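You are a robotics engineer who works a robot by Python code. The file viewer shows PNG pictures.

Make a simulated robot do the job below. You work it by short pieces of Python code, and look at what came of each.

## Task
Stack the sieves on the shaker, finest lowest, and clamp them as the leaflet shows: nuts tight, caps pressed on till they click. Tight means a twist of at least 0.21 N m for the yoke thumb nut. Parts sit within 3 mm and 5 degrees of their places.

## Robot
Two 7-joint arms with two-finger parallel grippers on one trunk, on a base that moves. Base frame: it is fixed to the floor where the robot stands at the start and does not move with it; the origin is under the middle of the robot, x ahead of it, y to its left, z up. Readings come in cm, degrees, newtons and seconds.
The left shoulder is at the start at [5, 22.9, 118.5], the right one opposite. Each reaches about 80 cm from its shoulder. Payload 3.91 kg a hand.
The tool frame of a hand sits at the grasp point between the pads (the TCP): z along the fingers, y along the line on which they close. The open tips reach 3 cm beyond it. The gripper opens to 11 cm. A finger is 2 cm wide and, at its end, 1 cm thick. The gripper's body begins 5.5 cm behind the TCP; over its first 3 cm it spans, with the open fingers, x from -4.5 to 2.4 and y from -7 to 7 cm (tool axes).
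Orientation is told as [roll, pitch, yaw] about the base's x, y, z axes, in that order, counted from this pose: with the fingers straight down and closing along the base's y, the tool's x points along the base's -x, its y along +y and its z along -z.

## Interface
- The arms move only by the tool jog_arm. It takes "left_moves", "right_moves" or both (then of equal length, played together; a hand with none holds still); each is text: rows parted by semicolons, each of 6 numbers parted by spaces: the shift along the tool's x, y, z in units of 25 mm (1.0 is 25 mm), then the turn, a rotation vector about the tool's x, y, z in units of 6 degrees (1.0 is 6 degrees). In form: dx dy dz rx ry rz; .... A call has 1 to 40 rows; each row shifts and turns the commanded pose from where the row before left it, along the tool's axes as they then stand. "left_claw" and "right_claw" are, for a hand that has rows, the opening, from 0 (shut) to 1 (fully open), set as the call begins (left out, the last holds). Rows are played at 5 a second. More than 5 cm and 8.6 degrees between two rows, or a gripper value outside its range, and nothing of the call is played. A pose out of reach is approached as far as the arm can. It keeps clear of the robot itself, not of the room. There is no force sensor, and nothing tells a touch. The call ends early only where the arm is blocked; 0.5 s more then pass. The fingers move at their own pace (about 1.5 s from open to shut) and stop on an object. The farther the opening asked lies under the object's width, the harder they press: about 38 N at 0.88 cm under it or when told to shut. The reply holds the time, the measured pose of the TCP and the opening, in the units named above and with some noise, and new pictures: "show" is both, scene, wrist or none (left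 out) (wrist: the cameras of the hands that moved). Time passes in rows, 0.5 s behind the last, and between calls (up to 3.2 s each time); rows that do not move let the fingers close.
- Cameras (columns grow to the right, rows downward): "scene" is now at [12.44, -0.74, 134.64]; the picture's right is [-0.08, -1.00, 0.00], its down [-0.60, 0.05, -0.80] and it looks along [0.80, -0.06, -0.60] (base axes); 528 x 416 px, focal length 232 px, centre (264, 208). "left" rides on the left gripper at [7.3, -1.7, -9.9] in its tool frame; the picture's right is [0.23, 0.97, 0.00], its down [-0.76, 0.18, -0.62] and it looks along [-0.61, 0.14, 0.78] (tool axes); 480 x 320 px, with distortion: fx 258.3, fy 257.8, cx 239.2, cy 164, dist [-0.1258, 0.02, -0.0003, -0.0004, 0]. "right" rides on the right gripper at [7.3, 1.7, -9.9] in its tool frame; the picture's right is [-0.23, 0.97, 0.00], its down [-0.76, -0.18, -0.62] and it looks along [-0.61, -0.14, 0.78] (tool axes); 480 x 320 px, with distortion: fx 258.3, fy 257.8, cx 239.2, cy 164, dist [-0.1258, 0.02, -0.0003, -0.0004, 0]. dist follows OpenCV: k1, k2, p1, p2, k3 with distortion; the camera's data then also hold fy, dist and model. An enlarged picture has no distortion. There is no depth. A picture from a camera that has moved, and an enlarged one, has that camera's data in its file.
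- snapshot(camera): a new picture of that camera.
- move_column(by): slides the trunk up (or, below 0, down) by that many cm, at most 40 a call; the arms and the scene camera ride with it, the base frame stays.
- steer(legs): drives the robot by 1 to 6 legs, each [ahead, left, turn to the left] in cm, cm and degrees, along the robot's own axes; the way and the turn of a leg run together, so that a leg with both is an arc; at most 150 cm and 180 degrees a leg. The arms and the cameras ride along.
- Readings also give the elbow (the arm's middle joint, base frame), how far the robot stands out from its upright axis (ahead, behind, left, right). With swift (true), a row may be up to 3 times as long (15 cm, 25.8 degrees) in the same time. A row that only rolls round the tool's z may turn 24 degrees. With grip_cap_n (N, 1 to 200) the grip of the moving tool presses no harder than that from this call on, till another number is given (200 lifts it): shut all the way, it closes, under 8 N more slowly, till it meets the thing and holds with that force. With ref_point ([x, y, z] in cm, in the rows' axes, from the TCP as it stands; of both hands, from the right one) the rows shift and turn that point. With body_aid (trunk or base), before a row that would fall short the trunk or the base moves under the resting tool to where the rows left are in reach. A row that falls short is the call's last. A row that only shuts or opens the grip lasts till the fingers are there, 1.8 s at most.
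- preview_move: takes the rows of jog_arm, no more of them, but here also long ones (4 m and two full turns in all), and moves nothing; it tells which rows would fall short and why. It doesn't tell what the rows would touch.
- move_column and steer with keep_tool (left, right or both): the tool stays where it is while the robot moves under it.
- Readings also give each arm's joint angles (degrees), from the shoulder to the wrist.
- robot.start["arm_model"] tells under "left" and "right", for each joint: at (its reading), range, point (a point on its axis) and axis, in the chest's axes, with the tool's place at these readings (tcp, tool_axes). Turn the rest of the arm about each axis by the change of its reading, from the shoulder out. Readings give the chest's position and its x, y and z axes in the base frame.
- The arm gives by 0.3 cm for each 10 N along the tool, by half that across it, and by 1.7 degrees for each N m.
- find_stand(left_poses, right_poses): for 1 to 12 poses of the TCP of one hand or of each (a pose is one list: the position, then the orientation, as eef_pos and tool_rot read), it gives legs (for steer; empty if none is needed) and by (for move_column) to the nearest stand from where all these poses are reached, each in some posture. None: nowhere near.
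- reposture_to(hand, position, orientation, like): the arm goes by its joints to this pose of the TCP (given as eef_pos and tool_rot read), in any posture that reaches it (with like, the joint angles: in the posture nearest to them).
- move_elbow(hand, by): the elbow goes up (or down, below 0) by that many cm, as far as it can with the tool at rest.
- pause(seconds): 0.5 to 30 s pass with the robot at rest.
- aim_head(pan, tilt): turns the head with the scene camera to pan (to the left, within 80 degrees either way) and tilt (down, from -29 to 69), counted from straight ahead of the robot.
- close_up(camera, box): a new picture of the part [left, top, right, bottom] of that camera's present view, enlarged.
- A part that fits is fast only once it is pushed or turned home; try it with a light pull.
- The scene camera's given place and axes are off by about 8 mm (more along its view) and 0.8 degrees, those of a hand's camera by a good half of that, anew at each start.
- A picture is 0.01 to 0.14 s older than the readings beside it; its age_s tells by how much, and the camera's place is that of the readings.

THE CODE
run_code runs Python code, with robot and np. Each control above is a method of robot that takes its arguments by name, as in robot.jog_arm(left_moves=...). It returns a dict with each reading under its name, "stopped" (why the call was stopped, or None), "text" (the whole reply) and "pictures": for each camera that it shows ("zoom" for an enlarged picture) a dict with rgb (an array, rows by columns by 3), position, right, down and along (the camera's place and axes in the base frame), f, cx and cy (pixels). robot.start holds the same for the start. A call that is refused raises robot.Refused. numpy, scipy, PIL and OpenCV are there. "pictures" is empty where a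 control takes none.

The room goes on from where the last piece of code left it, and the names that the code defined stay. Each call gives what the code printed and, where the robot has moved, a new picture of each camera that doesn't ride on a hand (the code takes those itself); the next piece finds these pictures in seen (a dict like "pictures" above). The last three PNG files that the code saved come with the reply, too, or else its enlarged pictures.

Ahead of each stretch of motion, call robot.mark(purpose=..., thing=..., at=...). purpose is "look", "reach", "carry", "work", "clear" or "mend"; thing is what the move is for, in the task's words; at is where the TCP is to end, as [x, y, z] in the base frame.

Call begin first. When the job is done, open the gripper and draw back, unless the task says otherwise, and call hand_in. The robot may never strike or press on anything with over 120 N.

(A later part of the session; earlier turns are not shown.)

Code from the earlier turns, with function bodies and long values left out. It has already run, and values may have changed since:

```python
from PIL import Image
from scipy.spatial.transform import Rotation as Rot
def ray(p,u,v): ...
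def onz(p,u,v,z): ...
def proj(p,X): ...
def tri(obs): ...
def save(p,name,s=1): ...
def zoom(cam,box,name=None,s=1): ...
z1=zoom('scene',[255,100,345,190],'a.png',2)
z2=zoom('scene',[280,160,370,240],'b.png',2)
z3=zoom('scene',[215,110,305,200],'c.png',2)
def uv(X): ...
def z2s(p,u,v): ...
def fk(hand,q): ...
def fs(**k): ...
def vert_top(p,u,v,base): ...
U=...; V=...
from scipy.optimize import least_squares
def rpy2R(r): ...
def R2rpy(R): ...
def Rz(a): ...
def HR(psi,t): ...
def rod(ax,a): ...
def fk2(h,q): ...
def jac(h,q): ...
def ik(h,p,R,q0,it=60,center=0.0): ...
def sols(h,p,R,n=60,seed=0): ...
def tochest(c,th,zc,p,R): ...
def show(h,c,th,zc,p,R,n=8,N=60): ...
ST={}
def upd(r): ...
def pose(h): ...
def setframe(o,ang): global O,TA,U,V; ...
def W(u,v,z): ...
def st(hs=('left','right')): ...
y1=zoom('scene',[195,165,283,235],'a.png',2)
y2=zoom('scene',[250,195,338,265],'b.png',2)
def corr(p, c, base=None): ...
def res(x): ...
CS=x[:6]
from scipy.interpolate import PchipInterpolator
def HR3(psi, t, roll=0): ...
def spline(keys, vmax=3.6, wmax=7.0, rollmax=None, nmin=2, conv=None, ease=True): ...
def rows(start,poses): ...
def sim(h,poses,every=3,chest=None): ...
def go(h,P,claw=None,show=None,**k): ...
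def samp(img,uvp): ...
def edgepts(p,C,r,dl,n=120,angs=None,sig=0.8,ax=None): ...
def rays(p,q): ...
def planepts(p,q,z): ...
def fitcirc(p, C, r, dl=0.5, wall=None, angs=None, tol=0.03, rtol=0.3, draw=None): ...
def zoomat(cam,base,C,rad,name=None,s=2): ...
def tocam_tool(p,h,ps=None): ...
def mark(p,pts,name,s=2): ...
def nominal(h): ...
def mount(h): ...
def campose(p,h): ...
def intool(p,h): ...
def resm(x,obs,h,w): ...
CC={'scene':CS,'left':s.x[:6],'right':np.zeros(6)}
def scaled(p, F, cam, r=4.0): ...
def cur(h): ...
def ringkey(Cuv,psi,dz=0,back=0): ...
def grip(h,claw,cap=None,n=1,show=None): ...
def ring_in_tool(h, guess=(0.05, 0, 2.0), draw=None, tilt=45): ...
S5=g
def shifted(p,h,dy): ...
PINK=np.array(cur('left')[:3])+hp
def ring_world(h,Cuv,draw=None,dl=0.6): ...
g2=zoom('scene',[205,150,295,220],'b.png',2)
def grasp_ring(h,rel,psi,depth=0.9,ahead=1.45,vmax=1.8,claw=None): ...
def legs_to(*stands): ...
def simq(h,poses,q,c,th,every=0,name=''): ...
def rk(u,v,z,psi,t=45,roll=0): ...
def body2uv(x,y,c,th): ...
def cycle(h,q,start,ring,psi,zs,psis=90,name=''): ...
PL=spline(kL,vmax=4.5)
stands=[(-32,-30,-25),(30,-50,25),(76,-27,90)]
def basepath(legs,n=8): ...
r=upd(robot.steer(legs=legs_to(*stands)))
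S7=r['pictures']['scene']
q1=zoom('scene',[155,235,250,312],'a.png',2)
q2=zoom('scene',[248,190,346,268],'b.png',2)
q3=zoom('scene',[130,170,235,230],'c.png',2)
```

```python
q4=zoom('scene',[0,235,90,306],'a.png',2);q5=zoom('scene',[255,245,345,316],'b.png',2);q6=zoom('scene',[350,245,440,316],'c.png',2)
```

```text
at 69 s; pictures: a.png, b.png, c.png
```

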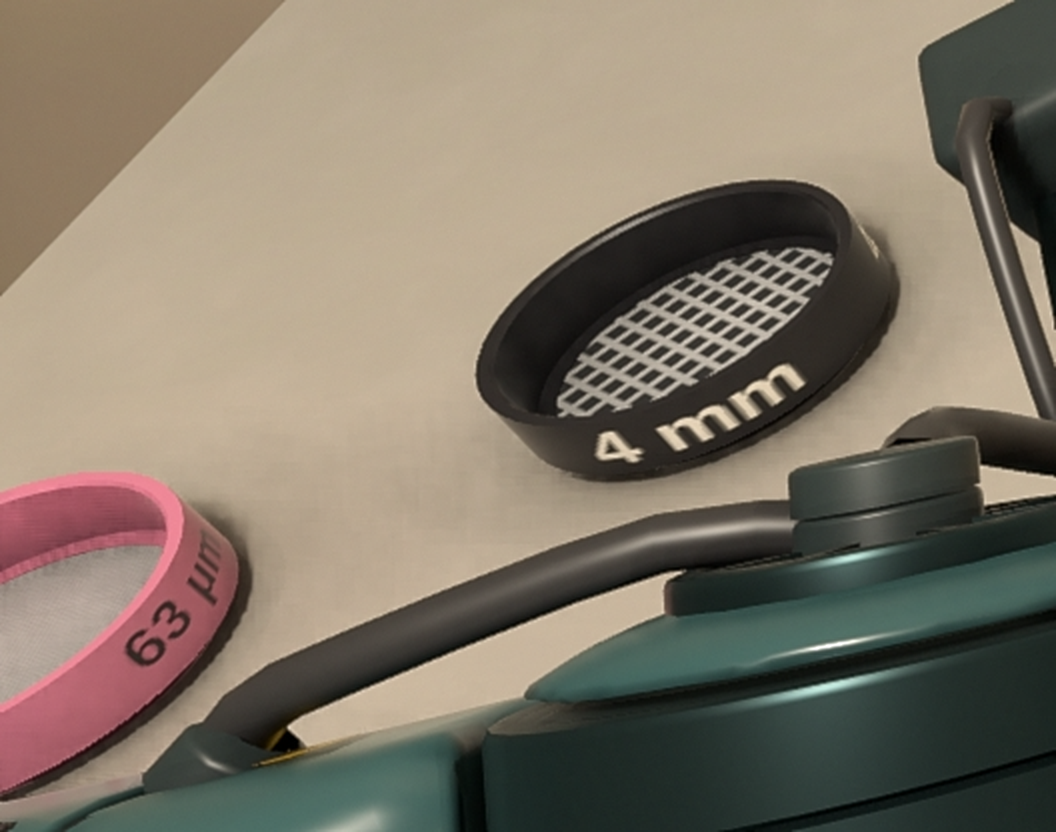

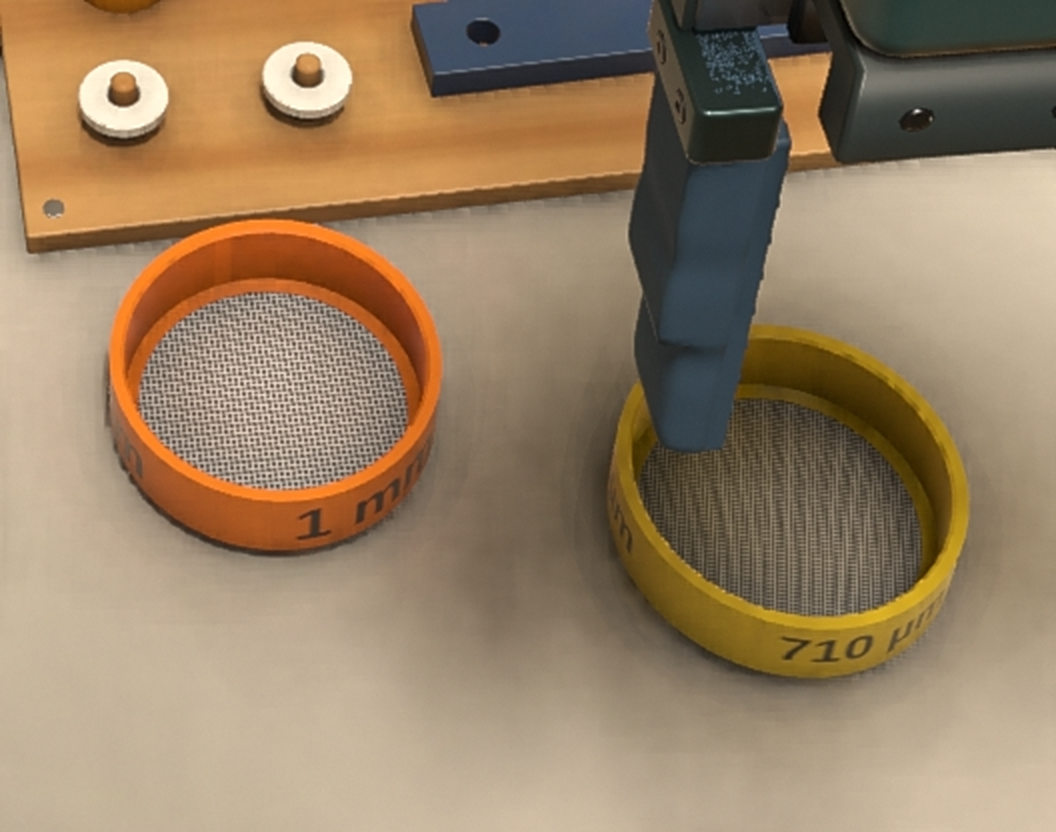

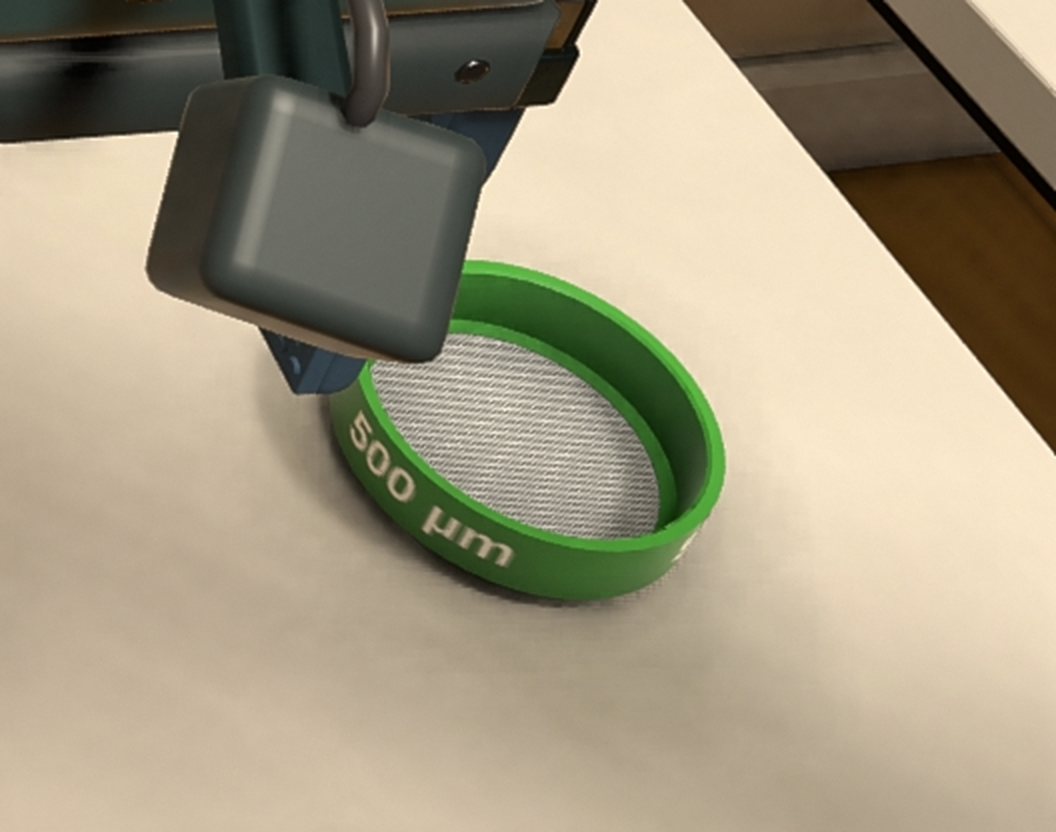

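```python
h2=lambda p,u_,v_:(p,u_/2-.25,v_/2-.25)
ZR=76.22
O2={'black':(ZR,None,[h2(z2,326,606),h2(y2,242,491),h2(q4,664,303)]),
'teal':(ZR,None,[h2(z2,690,253),h2(y2,675,126)]),
'purple':(ZR,None,[h2(y2,823,333),h2(S5,561,166)]),
'blue':(ZR,None,[h2(y2,828,528),h2(S5,632,568)]),
'pink0':(ZR,(67.85,65.6),[h2(z3,444,462),h2(y1,266,284)]),
'pan0':(ZR,(54.83,65.5),[h2(z3,411,564),h2(y1,208,391)]),
'white':(ZR,None,[h2(z1,444,264),h2(g2,609,298)]),
'red':(ZR,None,[h2(z1,285,314),h2(q2,856,135)]),
'green':(ZR,None,[h2(z1,763,296),h2(q6,541,405)]),
'yellow':(ZR,None,[h2(z1,797,399),h2(q5,792,477)]),
'orange':(ZR,None,[h2(z1,742,462),h2(q5,277,359)]),
'rodL':(None,None,[h2(z1,849,80),h2(q3,108,262)]),
'rodLsh':(None,None,[h2(z1,837,167),h2(q3,174,428)]),
'rodRsh':(None,None,[h2(z1,794,84),h2(q3,907,370)]),
'rodLb':(None,None,[h2(z1,760,627),h2(q1,241,412)]),
'rodRb':(None,None,[h2(z1,730,511),h2(q1,837,346)]),
'seat':(None,None,[h2(z1,744,558),h2(q1,538,373)]),
'holeL':(None,None,[h2(z1,579,426),h2(q2,519,615),h2(g2,800,513),h2(y1,927,132)]),
'peg1':(None,None,[h2(q2,191,659),h2(g2,834,591)]),
'peg2':(None,None,[h2(q2,359,644),h2(g2,828,546)]),
'nut1':(None,None,[h2(q2,190,536),h2(g2,709,592)]),
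'cap1':(None,None,[h2(q2,389,508),h2(g2,698,535)]),
}
nm2=list(O2)
def res2(x):
    out=list(x[:3]/.5)+list(x[3:6]/.5)
    for i,n in enumerate(nm2):
        X=x[6+3*i:9+3*i];z,xy,ob_=O2[n]
        if z: out.append((X[2]-z)/.08)
        if xy: out+=list((uv(X)[:2]-xy)/.1)
        for p,u_,v_ in ob_:
            o,d=ray(corr(p,x[:6]),u_,v_);out+=list(np.cross(d,X-o)/(0.1+0.003*np.linalg.norm(X-o)))
    return np.array(out)
x0=np.r_[CS,np.concatenate([onz(*O2[n][2][0],ZR) if O2[n][0] else tri(O2[n][2])[0] for n in nm2])]
s=least_squares(res2,x0);print(s.cost,s.x[:6]);CC['scene']=s.x[:6];M={}
for i,n in enumerate(nm2): M[n]=uv(s.x[6+3*i:9+3*i]);print(n,M[n])
cs=lambda p:corr(p,CC['scene'])
M['lid']=uv(onz(*h2(cs(q2),575,290),74.4));print('lid',M['lid'])
print('rodR top',uv(vert_top(*h2(cs(q3),884,208),W(*M['rodRsh']))))
for n,a_ in {'holeR':(784,402),'nut2':(688,391),'cap2':(685,426)}.items(): M[n]=uv(onz(*h2(cs(g2),*a_),M[{'holeR':'holeL','nut2':'nut1','cap2':'cap1'}[n]][2]));print(n,M[n])
```

```text
2.133704625466528 [ 0.06  0.31  0.18 -0.62 -0.18  0.22]
black [19.04 36.97 76.23]
teal [45.68 19.51 76.22]
purple [28.85 17.24 76.22]
blue [16.81 19.56 76.22]
pink0 [67.85 65.59 76.22]
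pan0 [54.83 65.5  76.22]
white [122.06  43.58  76.22]
red [109.7   55.27  76.22]
green [116.94  18.72  76.22]
yellow [96.   19.09 76.23]
orange [84.7  23.76 76.22]
rodL [ 56.46  26.28 107.32]
rodLsh [ 56.54  26.12 103.36]
rodRsh [ 71.5   26.38 103.33]
rodLb [56.62 25.98 78.96]
rodRb [71.56 26.21 78.95]
seat [64.07 26.05 79.35]
holeL [92.11 33.99 75.52]
peg1 [82.01 32.96 76.11]
peg2 [87.02 33.   76.05]
nut1 [82.62 38.19 75.79]
cap1 [88.98 38.67 75.76]
lid [97.82 49.77 74.4 ]
rodR top [ 71.53  26.39 107.36]
holeR [106.9   34.36  75.52]
nut2 [107.83  39.2   75.79]
cap2 [102.83  39.32  75.76]
at 69 s; pictures: none, as the robot has not moved
```

```python
SEAT=np.array([64.05,26.15]);PSI=90.8
def dirv(psi): return np.array([np.cos(np.radians(psi)),np.sin(np.radians(psi)),0])
def simnow(h,P,every=0,name='sim'):
    ax=ST['chest axes'][0];return simq(h,P,ST[h+'_joint angles'],uv(np.array(ST['chest position'])),np.degrees(np.arctan2(ax[1],ax[0]))-TA,every,name)
def safego(h,P,**k):
    simnow(h,P);t=robot.preview_move(**{h+'_moves':rows(pose(h),P)})['text']
    assert t.startswith('every'),t
    r=go(h,P,**k);assert not r['stopped'];return r
robot.mark(purpose='carry',thing='pan into the seat ring of the shaker',at=list(W(64.05,24.8,82.55)))
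P=spline([cur('left'),rk(61.5,16.6,88,93),rk(64.13,19.2,85.0,PSI)],vmax=3)
r=safego('left',P,show='wrist');H7=r['pictures']['left'];save(H7,'a.png',2)
Z7=zoom('left',[110,0,380,180],'b.png',2)
```

```text
sim n 7 q [ 58.  39. -92. 118.  12. -81. -89.] margin 8 err 0.01 step 5 elb [ 35.   1. 103.] lowest 103
err [0.07 0.03 0.13] 0.1 deg
left uvz [64.2  19.23 85.13] psi 91.0 tilt 45.0 w 7.79 q [58.1, 38.9, -91.4, 118.0, 12.4, -81.1, -89.5] elb [ 35.   0. 103.]
base [ 75.14 -27.06 116.6 ] th 88.3 t 71.6
at 72 s; pictures: scene, a.png, b.png
```

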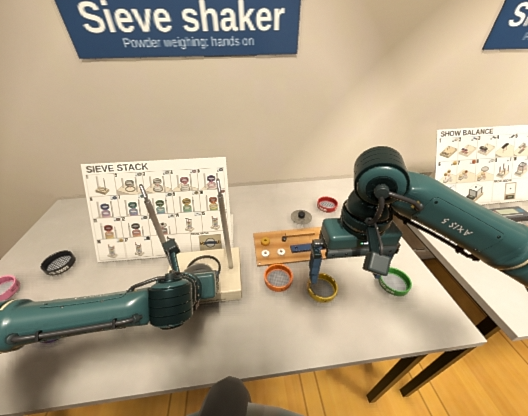

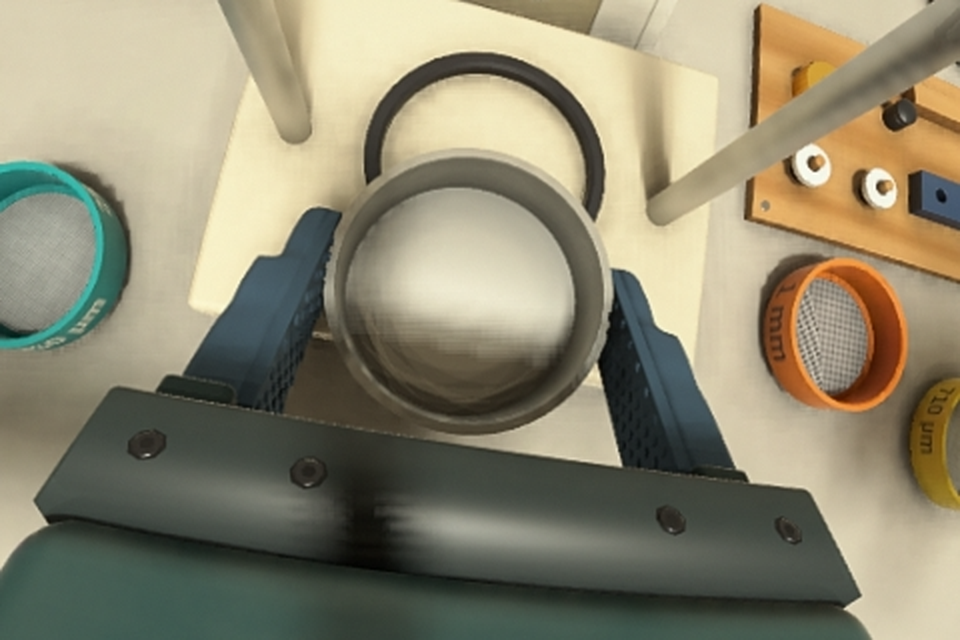

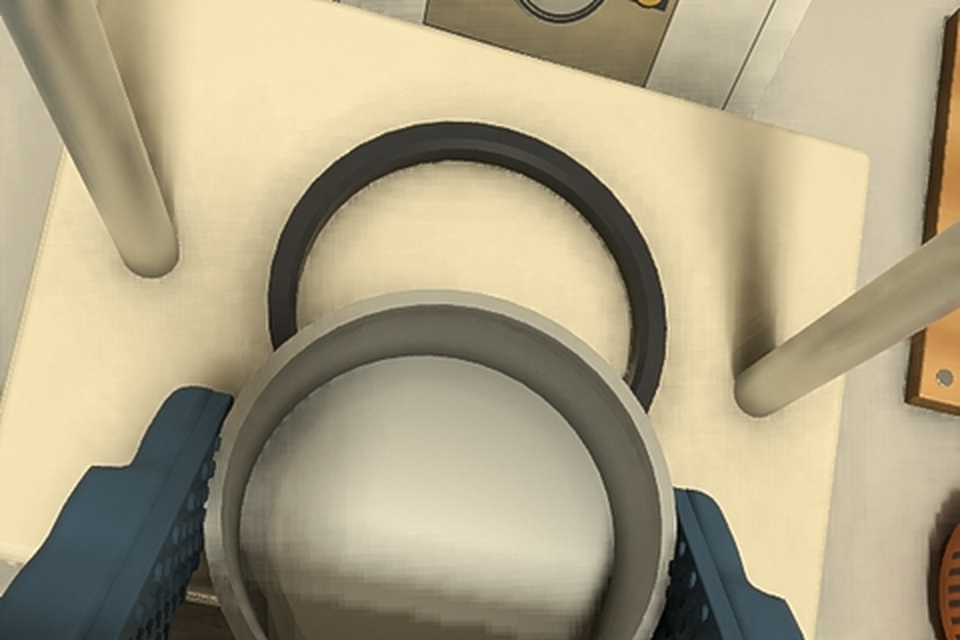

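```python
Z7c=corr(Z7,CC['left']);zs=78.9
Fi=fitcirc(Z7c,W(*SEAT,zs),4.1,0.35,angs=np.linspace(10,170,80),draw='a.png',rtol=.3)
Fo=fitcirc(Z7c,W(*SEAT,zs+.6),4.7,0.35,angs=np.linspace(-5,185,80),draw='b.png',rtol=.3)
print('inner',uv(Fi[0]),Fi[1],Fi[2]['n'],'outer',uv(Fo[0]),Fo[1],Fo[2]['n'])
a1=zoom('left',[125,45,185,85]);a2=zoom('left',[300,80,360,120])
fl=fitcirc(corr(a1,CC['left']),onz(*h2(Z7c,151,252),zs),0.6,0.2,angs=np.linspace(-140,10,50),tol=.015,rtol=.1,draw='c.png')
fr=fitcirc(corr(a2,CC['left']),onz(*h2(Z7c,759,391),zs),0.6,0.2,angs=np.linspace(150,300,50),tol=.015,rtol=.1)
print(uv(fl[0]),fl[1],uv(fr[0]),fr[1],np.linalg.norm(fl[0]-fr[0]),uv((fl[0]+fr[0])/2))
print('tcp by cam',uv(campose(H7,'left')[0]),'cam',uv(Z7c['position']));hp=ring_in_tool('left',guess=(0.4,0,1.7))
```

```text
inner [64.22 26.35 78.9 ] 4.041928661257677 78 outer [64.23 26.32 79.5 ] 4.665059319514007 80
[56.83 26.13 78.9 ] 0.6388726374874756 [71.65 26.33 78.9 ] 0.6330406152116659 14.823749908002327 [64.24 26.23 78.9 ]
tcp by cam [64.04 19.15 85.14] cam [62.45 17.61 97.77]
held: ahead/left/up [ 1.33 -0.01 -0.98] n 191 rms 0.017
at 72 s; pictures: a.png, b.png, c.png
```

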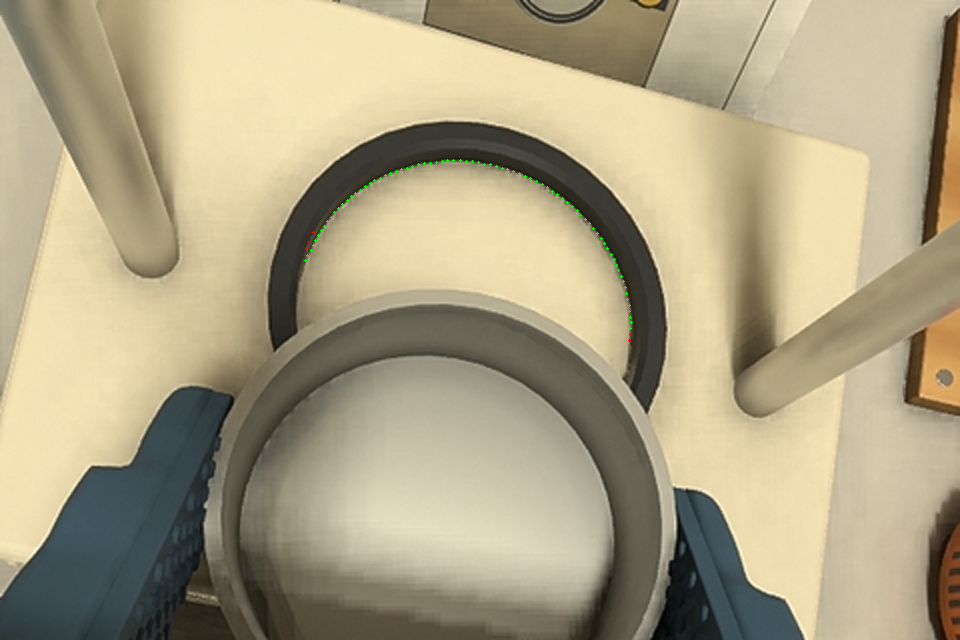

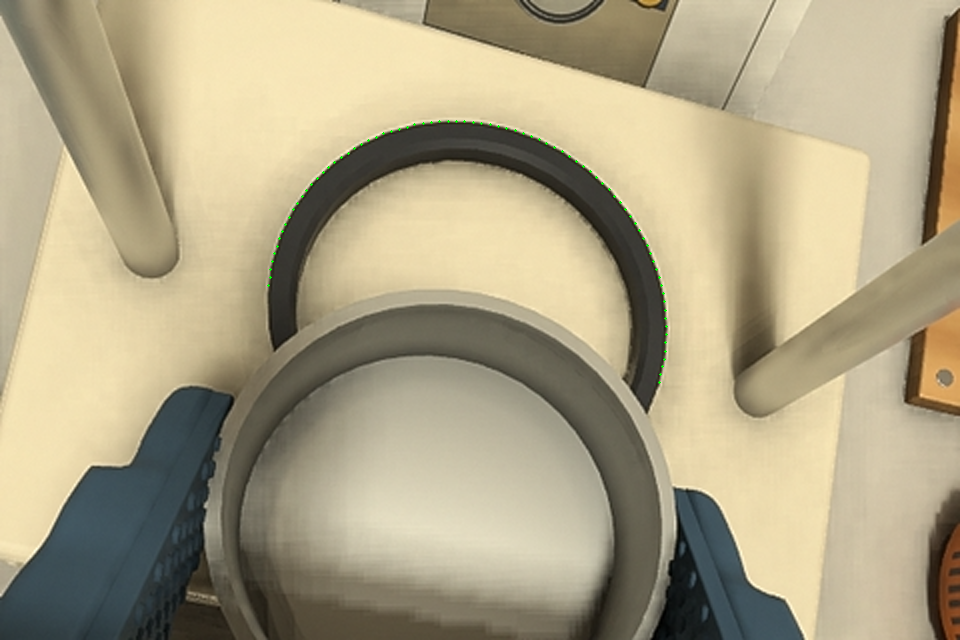

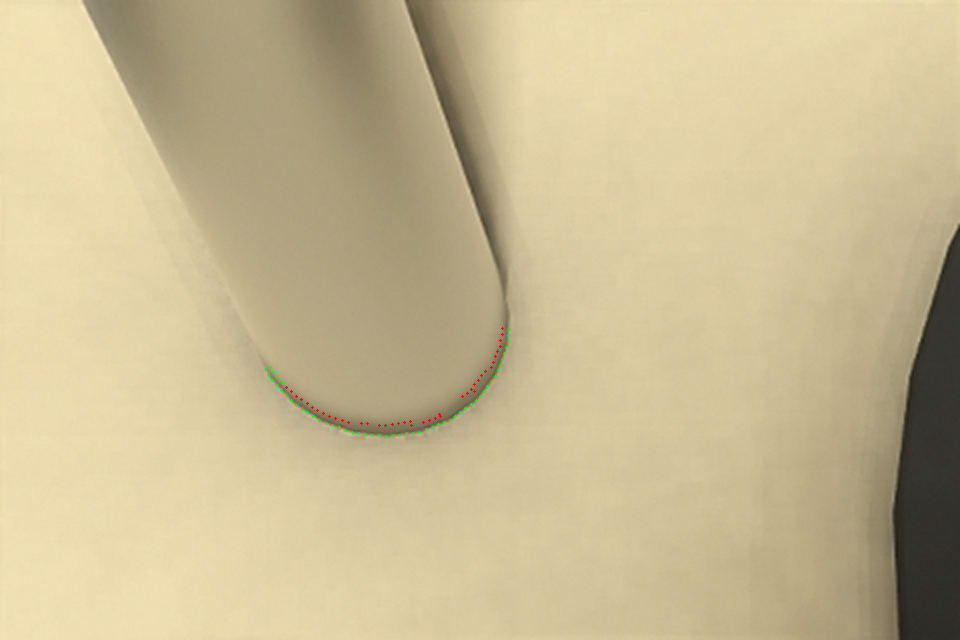

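```python
def set_in(h,d,clear=1.1,slow=0.55):
    # d: shift in u,v,z to the seated pose; comes in level, then straight down
    p,R=pose(h);D=U*d[0]+V*d[1];dz=d[2];P=[]
    for s_,f_ in ((0.12,0.05),(0.42,0.35),(0.74,0.7),(0.94,0.92),(1,1)):
        P.append((p+D*s_+[0,0,(dz+clear)*f_],R))
    for f_ in (0.12,0.45,0.8,1): P.append((p+D+[0,0,dz+clear*(1-f_)],R))
    return P
P=set_in('left',[0.22,5.93,-2.89])
r=safego('left',P,show='wrist');H8=r['pictures']['left'];save(H8,'a.png',2)
hp=ring_in_tool('left',guess=(0.4,0,1.7),draw='b.png')
print('tcp by cam',uv(campose(H8,'left')[0]))
g=zoom('scene',[160,235,250,306],'c.png',2)
```

```text
sim n 9 q [ 59.  34. -91. 103.  14. -71. -93.] margin 27 err 0.01 step 4 elb [ 37.   2. 103.] lowest 103
err [ 0.03 -0.1   0.43] 0.6 deg
left uvz [64.44 25.07 82.67] psi 90.7 tilt 45.5 w 7.79 q [58.6, 34.7, -90.4, 103.4, 13.7, -71.0, -92.6] elb [ 37.   2. 103.]
base [ 75.14 -27.12 116.61] th 88.3 t 73.6
held: ahead/left/up [ 1.33 -0.   -0.97] n 155 rms 0.018
tcp by cam [64.24 24.94 82.64]
at 74 s; pictures: scene, a.png, b.png, c.png
```

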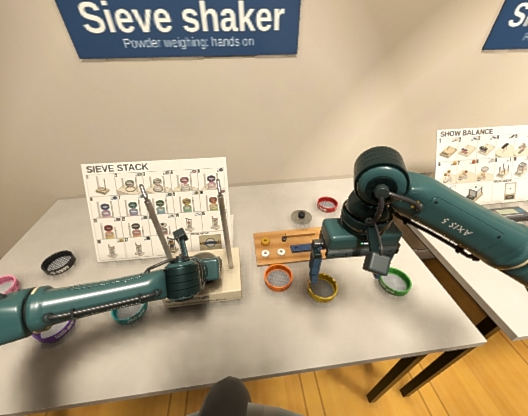

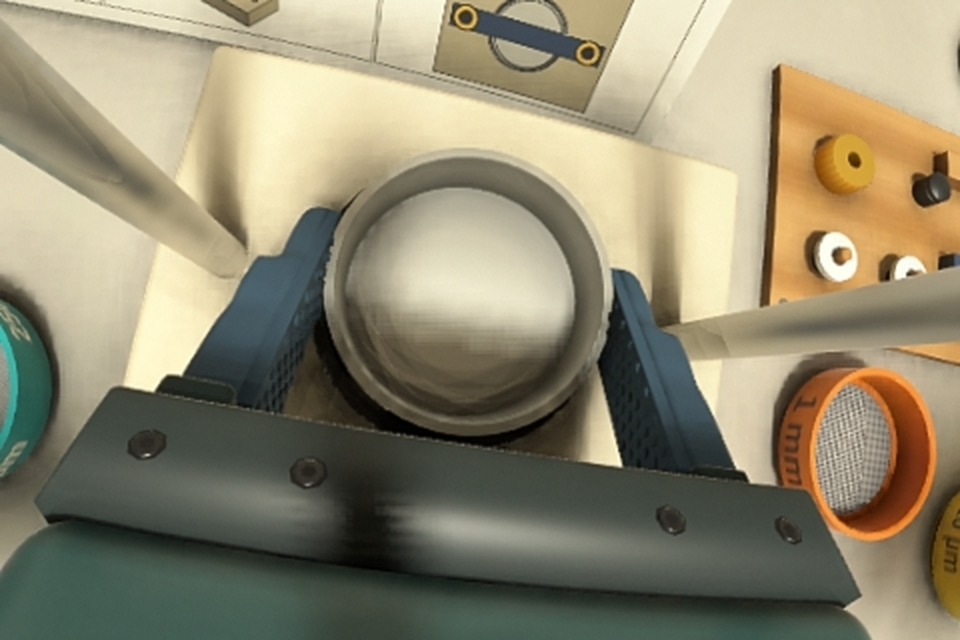

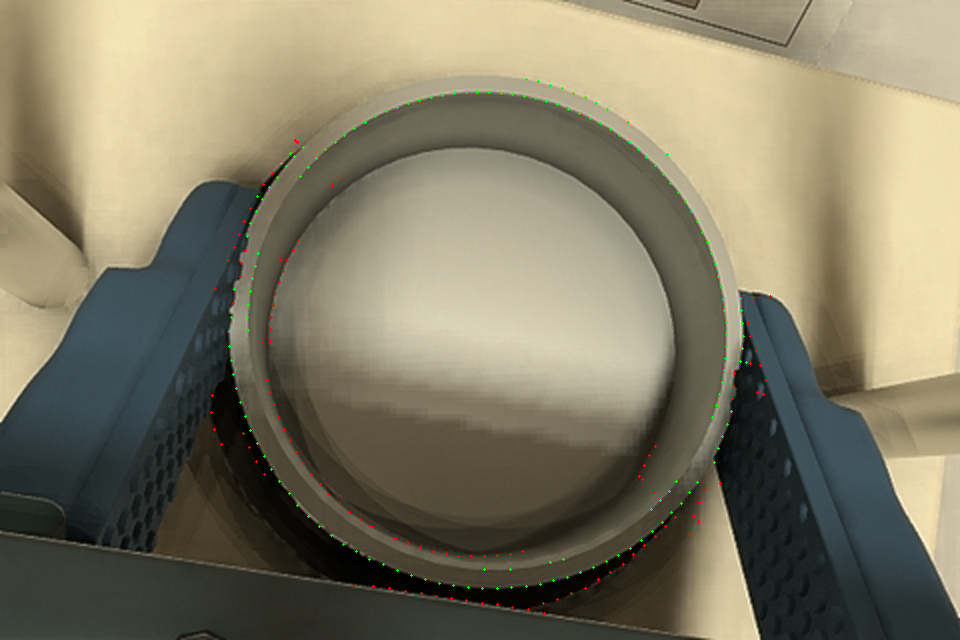

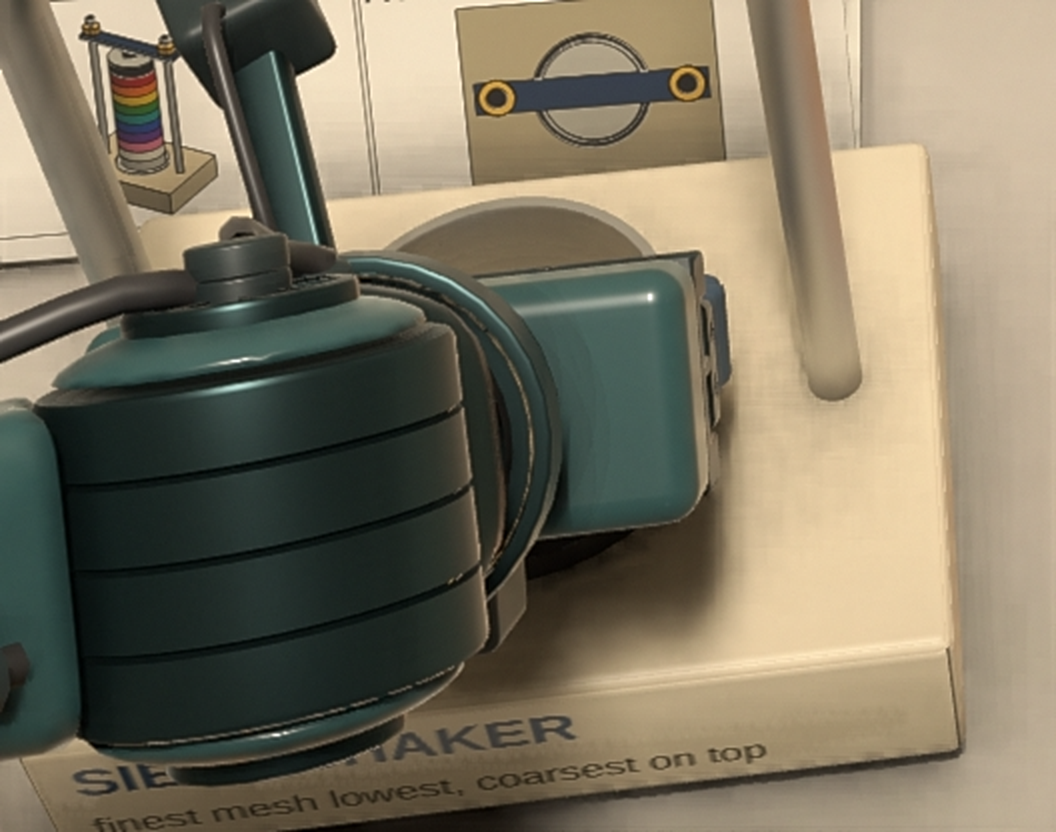

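```python
def front_z(p,Cuv,r,u_,v_):
    o,d=ray(p,u_,v_);C=W(*Cuv);a_=d[:2]@d[:2];b_=2*d[:2]@(o-C)[:2];c_=(o-C)[:2]@(o-C)[:2]-r*r;t=(-b_-np.sqrt(b_*b_-4*a_*c_))/2/a_;return o[2]+t*d[2]
print('pan wall',front_z(cs(y1),M['pan0'],4,208/2,425/2)-front_z(cs(y1),M['pan0'],4,208/2,485/2))
print('orange wall',front_z(cs(q5),M['orange'],4,277/2,501/2)-front_z(cs(q5),M['orange'],4,277/2,550/2))
print('blue wall',front_z(cs(y2),M['blue'],4,828/2,603/2)-front_z(cs(y2),M['blue'],4,828/2,661/2))
H7c,H8c=corr(H7,CC['left']),corr(H8,CC['left'])
print('corner',*[uv(x) if i==0 else x for i,x in enumerate(tri([h2(H7c,717,77),h2(H8c,737,172)]))])
print('peg',uv(tri([h2(H7c,818,161),h2(H8c,844,255)])[0]))
b1=zoom('left',[130,150,290,240],'a.png',2);b2=zoom('left',[60,90,150,150],'b.png',2)
im=(np.clip(b1['rgb'].astype(float)*2.5,0,255)).astype(np.uint8);Image.fromarray(im).resize((960,640),Image.LANCZOS).save('c.png')
b1c=corr(b1,CC['left'])
P_,R=campose(H8,'left');held=uv(P_)+1.33*dirv(90.7)+[0,0,-0.97];print('held',held)
Fo2=edgepts(b1c,W(64.24,26.35,79.5),4.7,0.3,angs=np.linspace(185,250,14))
for e in Fo2: print(int(e[0]),np.linalg.norm(uv(planepts(b1c,e[None,1:3],79.5)[0])[:2]-held[:2]).round(2),e[3].round(1),end=' | ')
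```

```text
pan wall 2.7031953926209553
orange wall 2.0182757470970216
blue wall 1.9966290846743675
corner [73.73 33.54 78.92] [0.005587321192949493, 0.005587321193013584]
peg [81.6  32.74 76.5 ]
held [64.22 26.27 81.67]
1 4.46 3.0 | 1 4.56 4.5 | 1 4.61 7.0 | 1 4.68 5.4 | 1 4.77 3.9 | 1 4.82 6.4 | 2 4.42 3.3 | 2 4.52 4.0 | 2 4.57 5.1 | 2 4.61 3.8 | 2 4.66 8.9 | 2 4.71 3.6 | 2 4.76 5.9 | 3 4.38 27.2 | 3 4.71 8.9 | 4 4.52 8.2 | 4 4.64 26.8 | 4 4.7 15.4 | 4 4.78 13.9 | 4 4.83 9.1 | 4 4.89 11.4 | 5 4.48 4.6 | 5 4.68 12.6 | 6 4.46 6.1 | 6 4.67 12.0 | 6 4.72 8.2 | 6 4.85 12.2 | 7 4.42 4.9 | 7 4.47 3.6 | 7 4.82 6.9 | 7 4.89 8.8 | 8 4.68 13.6 | 8 4.73 13.6 | 8 4.78 8.5 | 8 4.92 8.9 | 9 4.67 16.7 | 9 4.72 10.4 | 10 4.69 9.3 | 11 4.45 3.9 | 11 4.53 1.7 | 11 4.69 2.1 | 11 4.75 4.8 | 11 4.87 2.2 | 12 4.89 33.8 | 13 4.7 41.5 | 13 4.76 14.9 |
at 74 s; pictures: a.png, b.png, c.png
```

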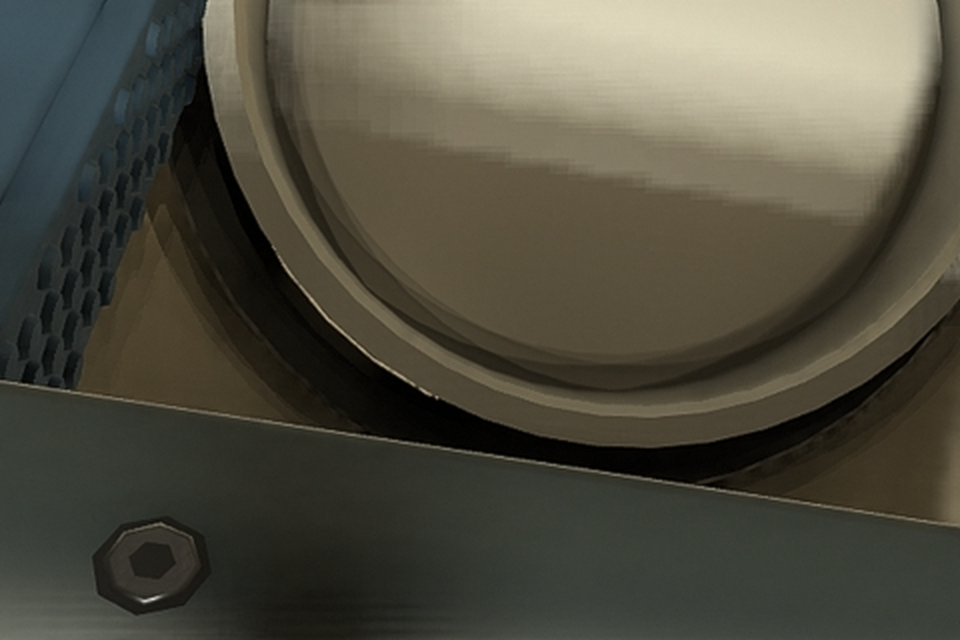

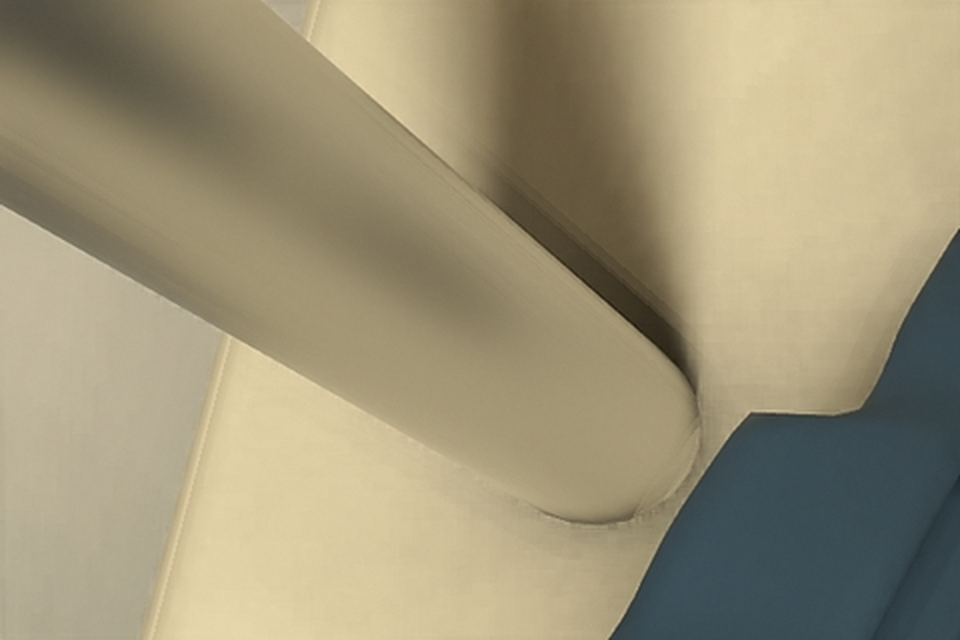

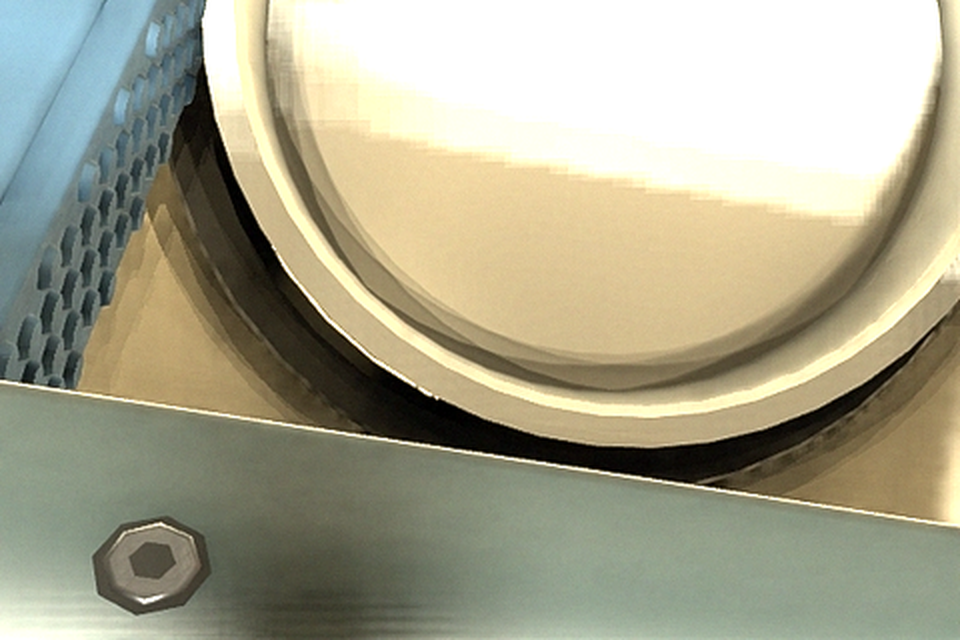

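```python
SEAT=np.array([64.2,26.28]);ZPAN=81.65
def release_path(h,keys,up=0.0,vmax=4.2):
    # open where it stands (easing off any pressure), slide back out from between the rods, and go on
    p,R=pose(h);k=cur(h);P=[(p+[0,0,up],R),(p+[0,0,up],R)];k[2]+=up;d=dirv(k[3])
    k1=list(np.array(k[:3])-3*d+[0,0,2.2])+k[3:];k2=list(np.array(k[:3])-6.5*d+[0,0,4.0])+k[3:]
    return P+spline([k,k1,k2]+keys,vmax=vmax)
def hoverkey(C,psi,z=82.5,back=1.45):
    T=np.array([C[0],C[1],0])-back*dirv(psi);return rk(T[0],T[1],z,psi)
robot.mark(purpose='clear',thing='pan',at=list(W(9,28,89.5)))
P=release_path('left',[rk(45,16,89,102),hoverkey(PINK,125,89.5)],up=0.35)
r=safego('left',P,claw=0.85)
robot.mark(purpose='reach',thing='white 45 um sieve',at=list(W(121.5,42,82.5)))
r=upd(robot.move_column(by=-7));st()
g=zoom('scene',[160,235,250,306],'c.png',2)
```

```text
sim n 20 q [  66.   74.  -84.   63.   59.  -34. -133.] margin 11 err 0.02 step 11 elb [ 23. -11. 112.] lowest 103
err [ 0.09 -0.09 -0.52] 0.8 deg
left uvz [ 9.16 27.78 88.98] psi 125.6 tilt 44.8 w 9.4 q [65.6, 73.1, -84.9, 62.2, 58.9, -33.2, -133.3] elb [ 24. -11. 112.]
base [ 75.15 -27.24 116.72] th 88.3 t 78.6
left uvz [ 8.97 27.83 81.97] psi 125.6 tilt 44.8 w 9.4 q [66.3, 73.2, -85.7, 62.4, 59.0, -33.2, -133.2] elb [ 24. -11. 106.]
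right uvz [94.54  9.62 90.72] psi 10.1 tilt 0.0 w 10.99 q [57.1, 44.0, -51.7, 123.0, -103.0, 113.6, -111.7] elb [119.  -3.  98.]
base [ 75.13 -27.16 109.63] th 88.3 t 80.0
at 80 s; pictures: scene, c.png
```

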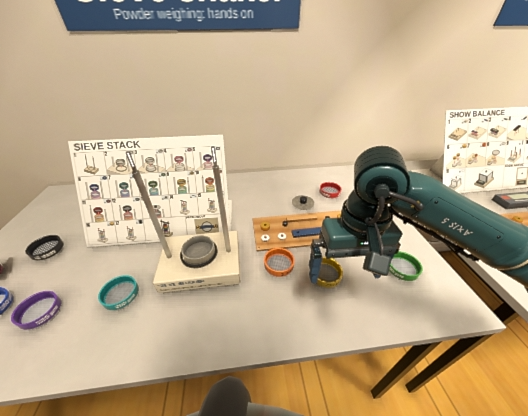

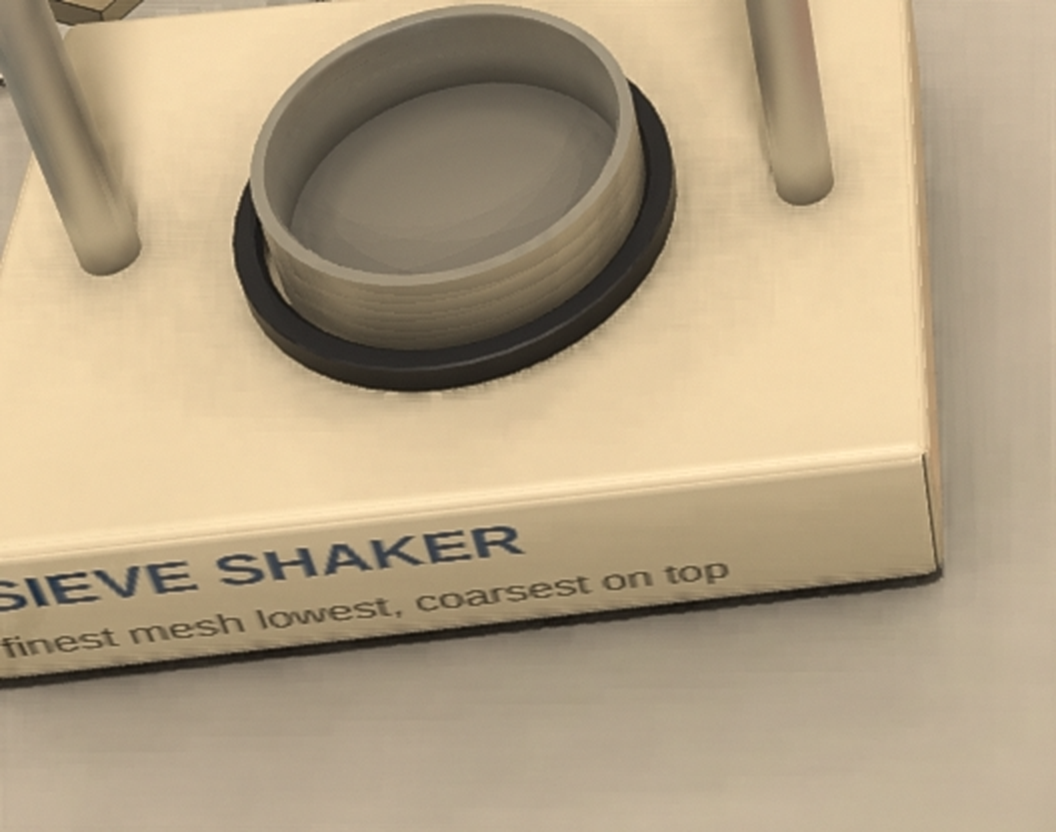

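```python
fr1=zoom('right',[100,130,190,190],'a.png',2);fr2=zoom('right',[300,70,390,130],'b.png',2)
def chest(): return np.array(ST['chest position']),np.array(ST['chest axes']).T
def jointpath(h,q0,q1,n=10):
    c,Q=chest()
    for s_ in np.linspace(0,1,n+1):
        p,R,pts,_=fk2(h,np.array(q0)+(np.array(q1)-q0)*s_);print('%.1f'%s_,'tcp',uv(Q@p+c).round(0),'cam',uv(Q@(p+R@[8,0,-10])+c).round(0),'wrist',uv(Q@pts[5]+c).round(0),'elb',uv(Q@pts[3]+c).round(0))
kw=hoverkey(M['white'],72,82.5);c,Q=chest();pw,Rw=W(*kw[:3]),HR3(*kw[3:])
qw,e,_=ik('right',Q.T@(pw-c),Q.T@Rw,[70,50,-85,45,50,-35,-130]);print(qw,e)
jointpath('right',np.array(ST['right_joint angles']),qw)
```

```text
[  73.27   41.62  -84.83   48.1    57.92  -37.64 -141.65] 0.006840838836122169
0.0 tcp [94. 10. 91.] cam [ 94.   2. 101.] wrist [ 95.  10. 110.] elb [119.  -3.  98.]
0.1 tcp [89.  9. 90.] cam [ 93.   3. 101.] wrist [ 95.  13. 108.] elb [119.  -3.  98.]
0.2 tcp [85. 11. 92.] cam [ 91.   6. 102.] wrist [ 96.  16. 106.] elb [119.  -2.  99.]
0.3 tcp [82. 14. 96.] cam [ 90.  10. 104.] wrist [ 98.  19. 105.] elb [119.  -2.  99.]
0.4 tcp [81. 21. 99.] cam [ 90.  15. 106.] wrist [100.  22. 103.] elb [119.  -2. 100.]
0.5 tcp [ 84.  29. 101.] cam [ 92.  21. 107.] wrist [102.  24. 101.] elb [119.  -1. 100.]
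0.6 tcp [ 89.  37. 100.] cam [ 95.  28. 107.] wrist [104.  26.  99.] elb [118.  -1. 101.]
0.7 tcp [97. 43. 97.] cam [100.  34. 105.] wrist [107.  27.  98.] elb [118.  -1. 101.]
0.8 tcp [106.  46.  93.] cam [107.  38. 103.] wrist [111.  28.  97.] elb [118.  -0. 102.]
0.9 tcp [115.  46.  87.] cam [114.  41.  99.] wrist [114.  29.  96.] elb [118.  -0. 102.]
1.0 tcp [122.  42.  83.] cam [121.  41.  95.] wrist [117.  29.  96.] elb [118.   0. 103.]
at 80 s; pictures: a.png, b.png
```

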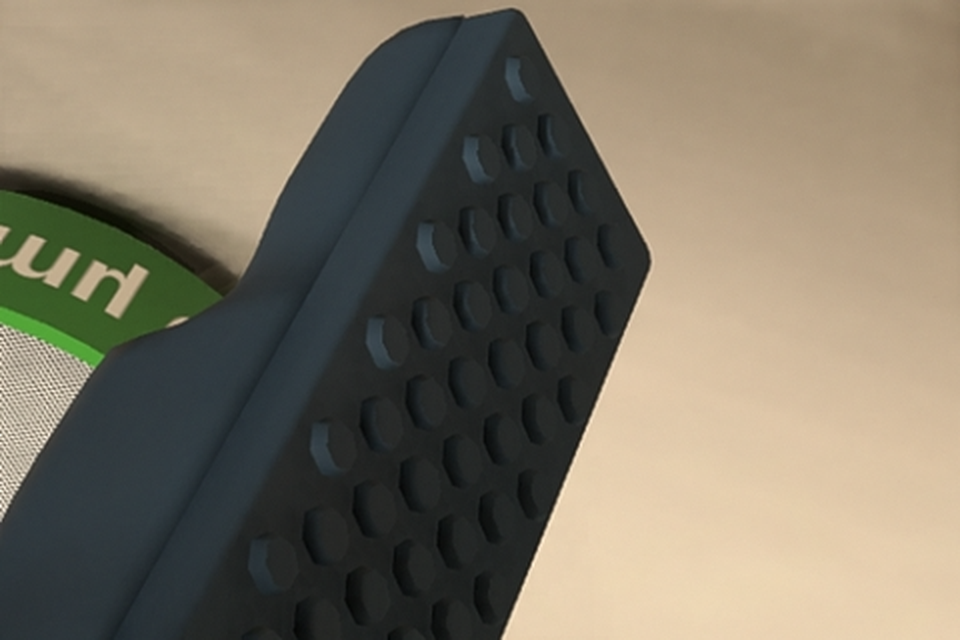

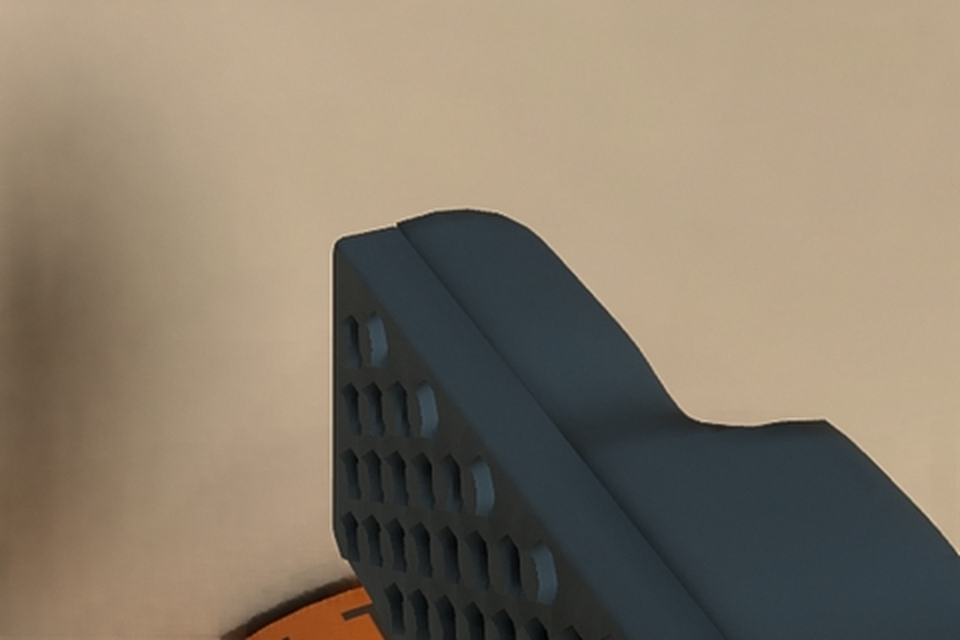

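```python
obr=[(fr1,(1,-1,3),519/2,6/2),(fr1,(-1,-1,3),653/2,258/2),(fr2,(1,1,3),334/2,240/2),(fr2,(-1,1,3),334/2,537/2)]
s=least_squares(resm,np.r_[np.zeros(6),.95,-.03],args=(obr,'right',10.99));print(s.x,s.cost);CC['right']=s.x[:6]
print('right cam in tool',corr(intool(fr1,'right'),CC['right'])['position'])
def jposes(h,qs,vmax=4.4,wmax=8.0):
    c,Q=chest();qs=np.array(qs,float);f=PchipInterpolator(np.arange(len(qs)),qs,axis=0);ss=np.linspace(0,len(qs)-1,200)
    T=[fk2(h,f(s_))[:2] for s_ in ss];L=np.r_[0,np.cumsum([max(np.linalg.norm(a_[0]-b_[0])/vmax,np.degrees(Rot.from_matrix(a_[1].T@b_[1]).magnitude())/wmax) for a_,b_ in zip(T[:-1],T[1:])])]
    w=np.ones(int(np.ceil(L[-1]))+3);w[0]=w[-1]=.3;w[1]=w[-2]=.75
    return [(Q@p+c,Q@R) for p,R in (fk2(h,f(s_))[:2] for s_ in np.interp(np.cumsum(w)/w.sum()*L[-1],L,ss))]
q0=np.array(ST['right_joint angles'])
qa=np.array([66,50,-62,92,-80,75,-115]);qb=np.array([72,48,-76,66,-30,20,-125]);qc=np.array([73,43,-83,53,25,-20,-135])
PJ=jposes('right',[q0,qa,qb,qc,qw]);print(len(PJ));simnow('right',PJ,every=2)
print(robot.preview_move(right_moves=rows(pose('right'),PJ))['text'])
```

```text
[-0.01  0.19 -0.35 -0.03 -0.02  0.06  0.94 -0.03] 1.1734379521606488
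right cam in tool [  7.38   1.69 -10.29]
30
   0 [94.7 10.5 90.4] [  57.   44.  -51.  121. -103.  113. -112.] e0.00 elb [119.  -3.  98.]
   2 [95.3 14.9 89.8] [  55.   44.  -47.  110. -101.  106. -113.] e0.00 elb [119.  -4.  97.]
   4 [95.3 19.2 89.9] [  52.   43.  -42.  100.  -97.   98. -114.] e0.00 elb [119.  -4.  96.]
   6 [95.  23.5 90.7] [  51.   40.  -36.   92.  -94.   89. -114.] e0.00 elb [118.  -4.  95.]
   8 [94.9 27.9 92. ] [  49.   38.  -31.   85.  -92.   81. -114.] e0.00 elb [117.  -3.  94.]
   10 [95.7 32.3 93.7] [  48.   35.  -26.   79.  -90.   72. -112.] e0.00 elb [116.  -3.  94.]
   12 [97.8 36.5 95.4] [  47.   32.  -22.   73.  -90.   62. -110.] e0.00 elb [115.  -2.  93.]
   14 [101.1  40.3  96.6] [  47.   30.  -18.   69.  -92.   52. -106.] e0.00 elb [114.  -2.  93.]
   16 [105.3  43.4  97.1] [ 47.  29. -16.  65. -96.  42. -98.] e0.00 elb [113.  -2.  92.]
   18 [109.4  45.6  96.7] [  48.   28.  -15.   61. -104.   32.  -84.] e0.00 elb [113.  -1.  93.]
   20 [113.4  46.9  95.1] [  48.   27.  -14.   58. -122.   26.  -61.] e0.01 elb [112.  -1.  93.]
   22 [116.9  47.1  92.6] [  48.   23.   -7.   55. -146.   29.  -37.] e0.00 elb [111.  -0.  92.]
   24 [119.7  46.3  89.4] [  50.   27.  -18.   53. -158.   33.   -6.] e0.00 elb [112.  -1.  93.]
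   26 [121.6  44.5  85.9] [  51.   28.  -19.   50. -162.   42.    7.] e0.00 elb [113.  -0.  94.]
   28 [121.8  42.5  82.9] [  52.   27.  -17.   48. -160.   52.   12.] e0.00 elb [112.  -0.  94.]
sim n 30 q [  52.   27.  -16.   48. -159.   53.   12.] margin 2 err 0.01 step 22 elb [112.  -0.  94.] lowest 92
every row is in reach
at 80 s; pictures: scene
```

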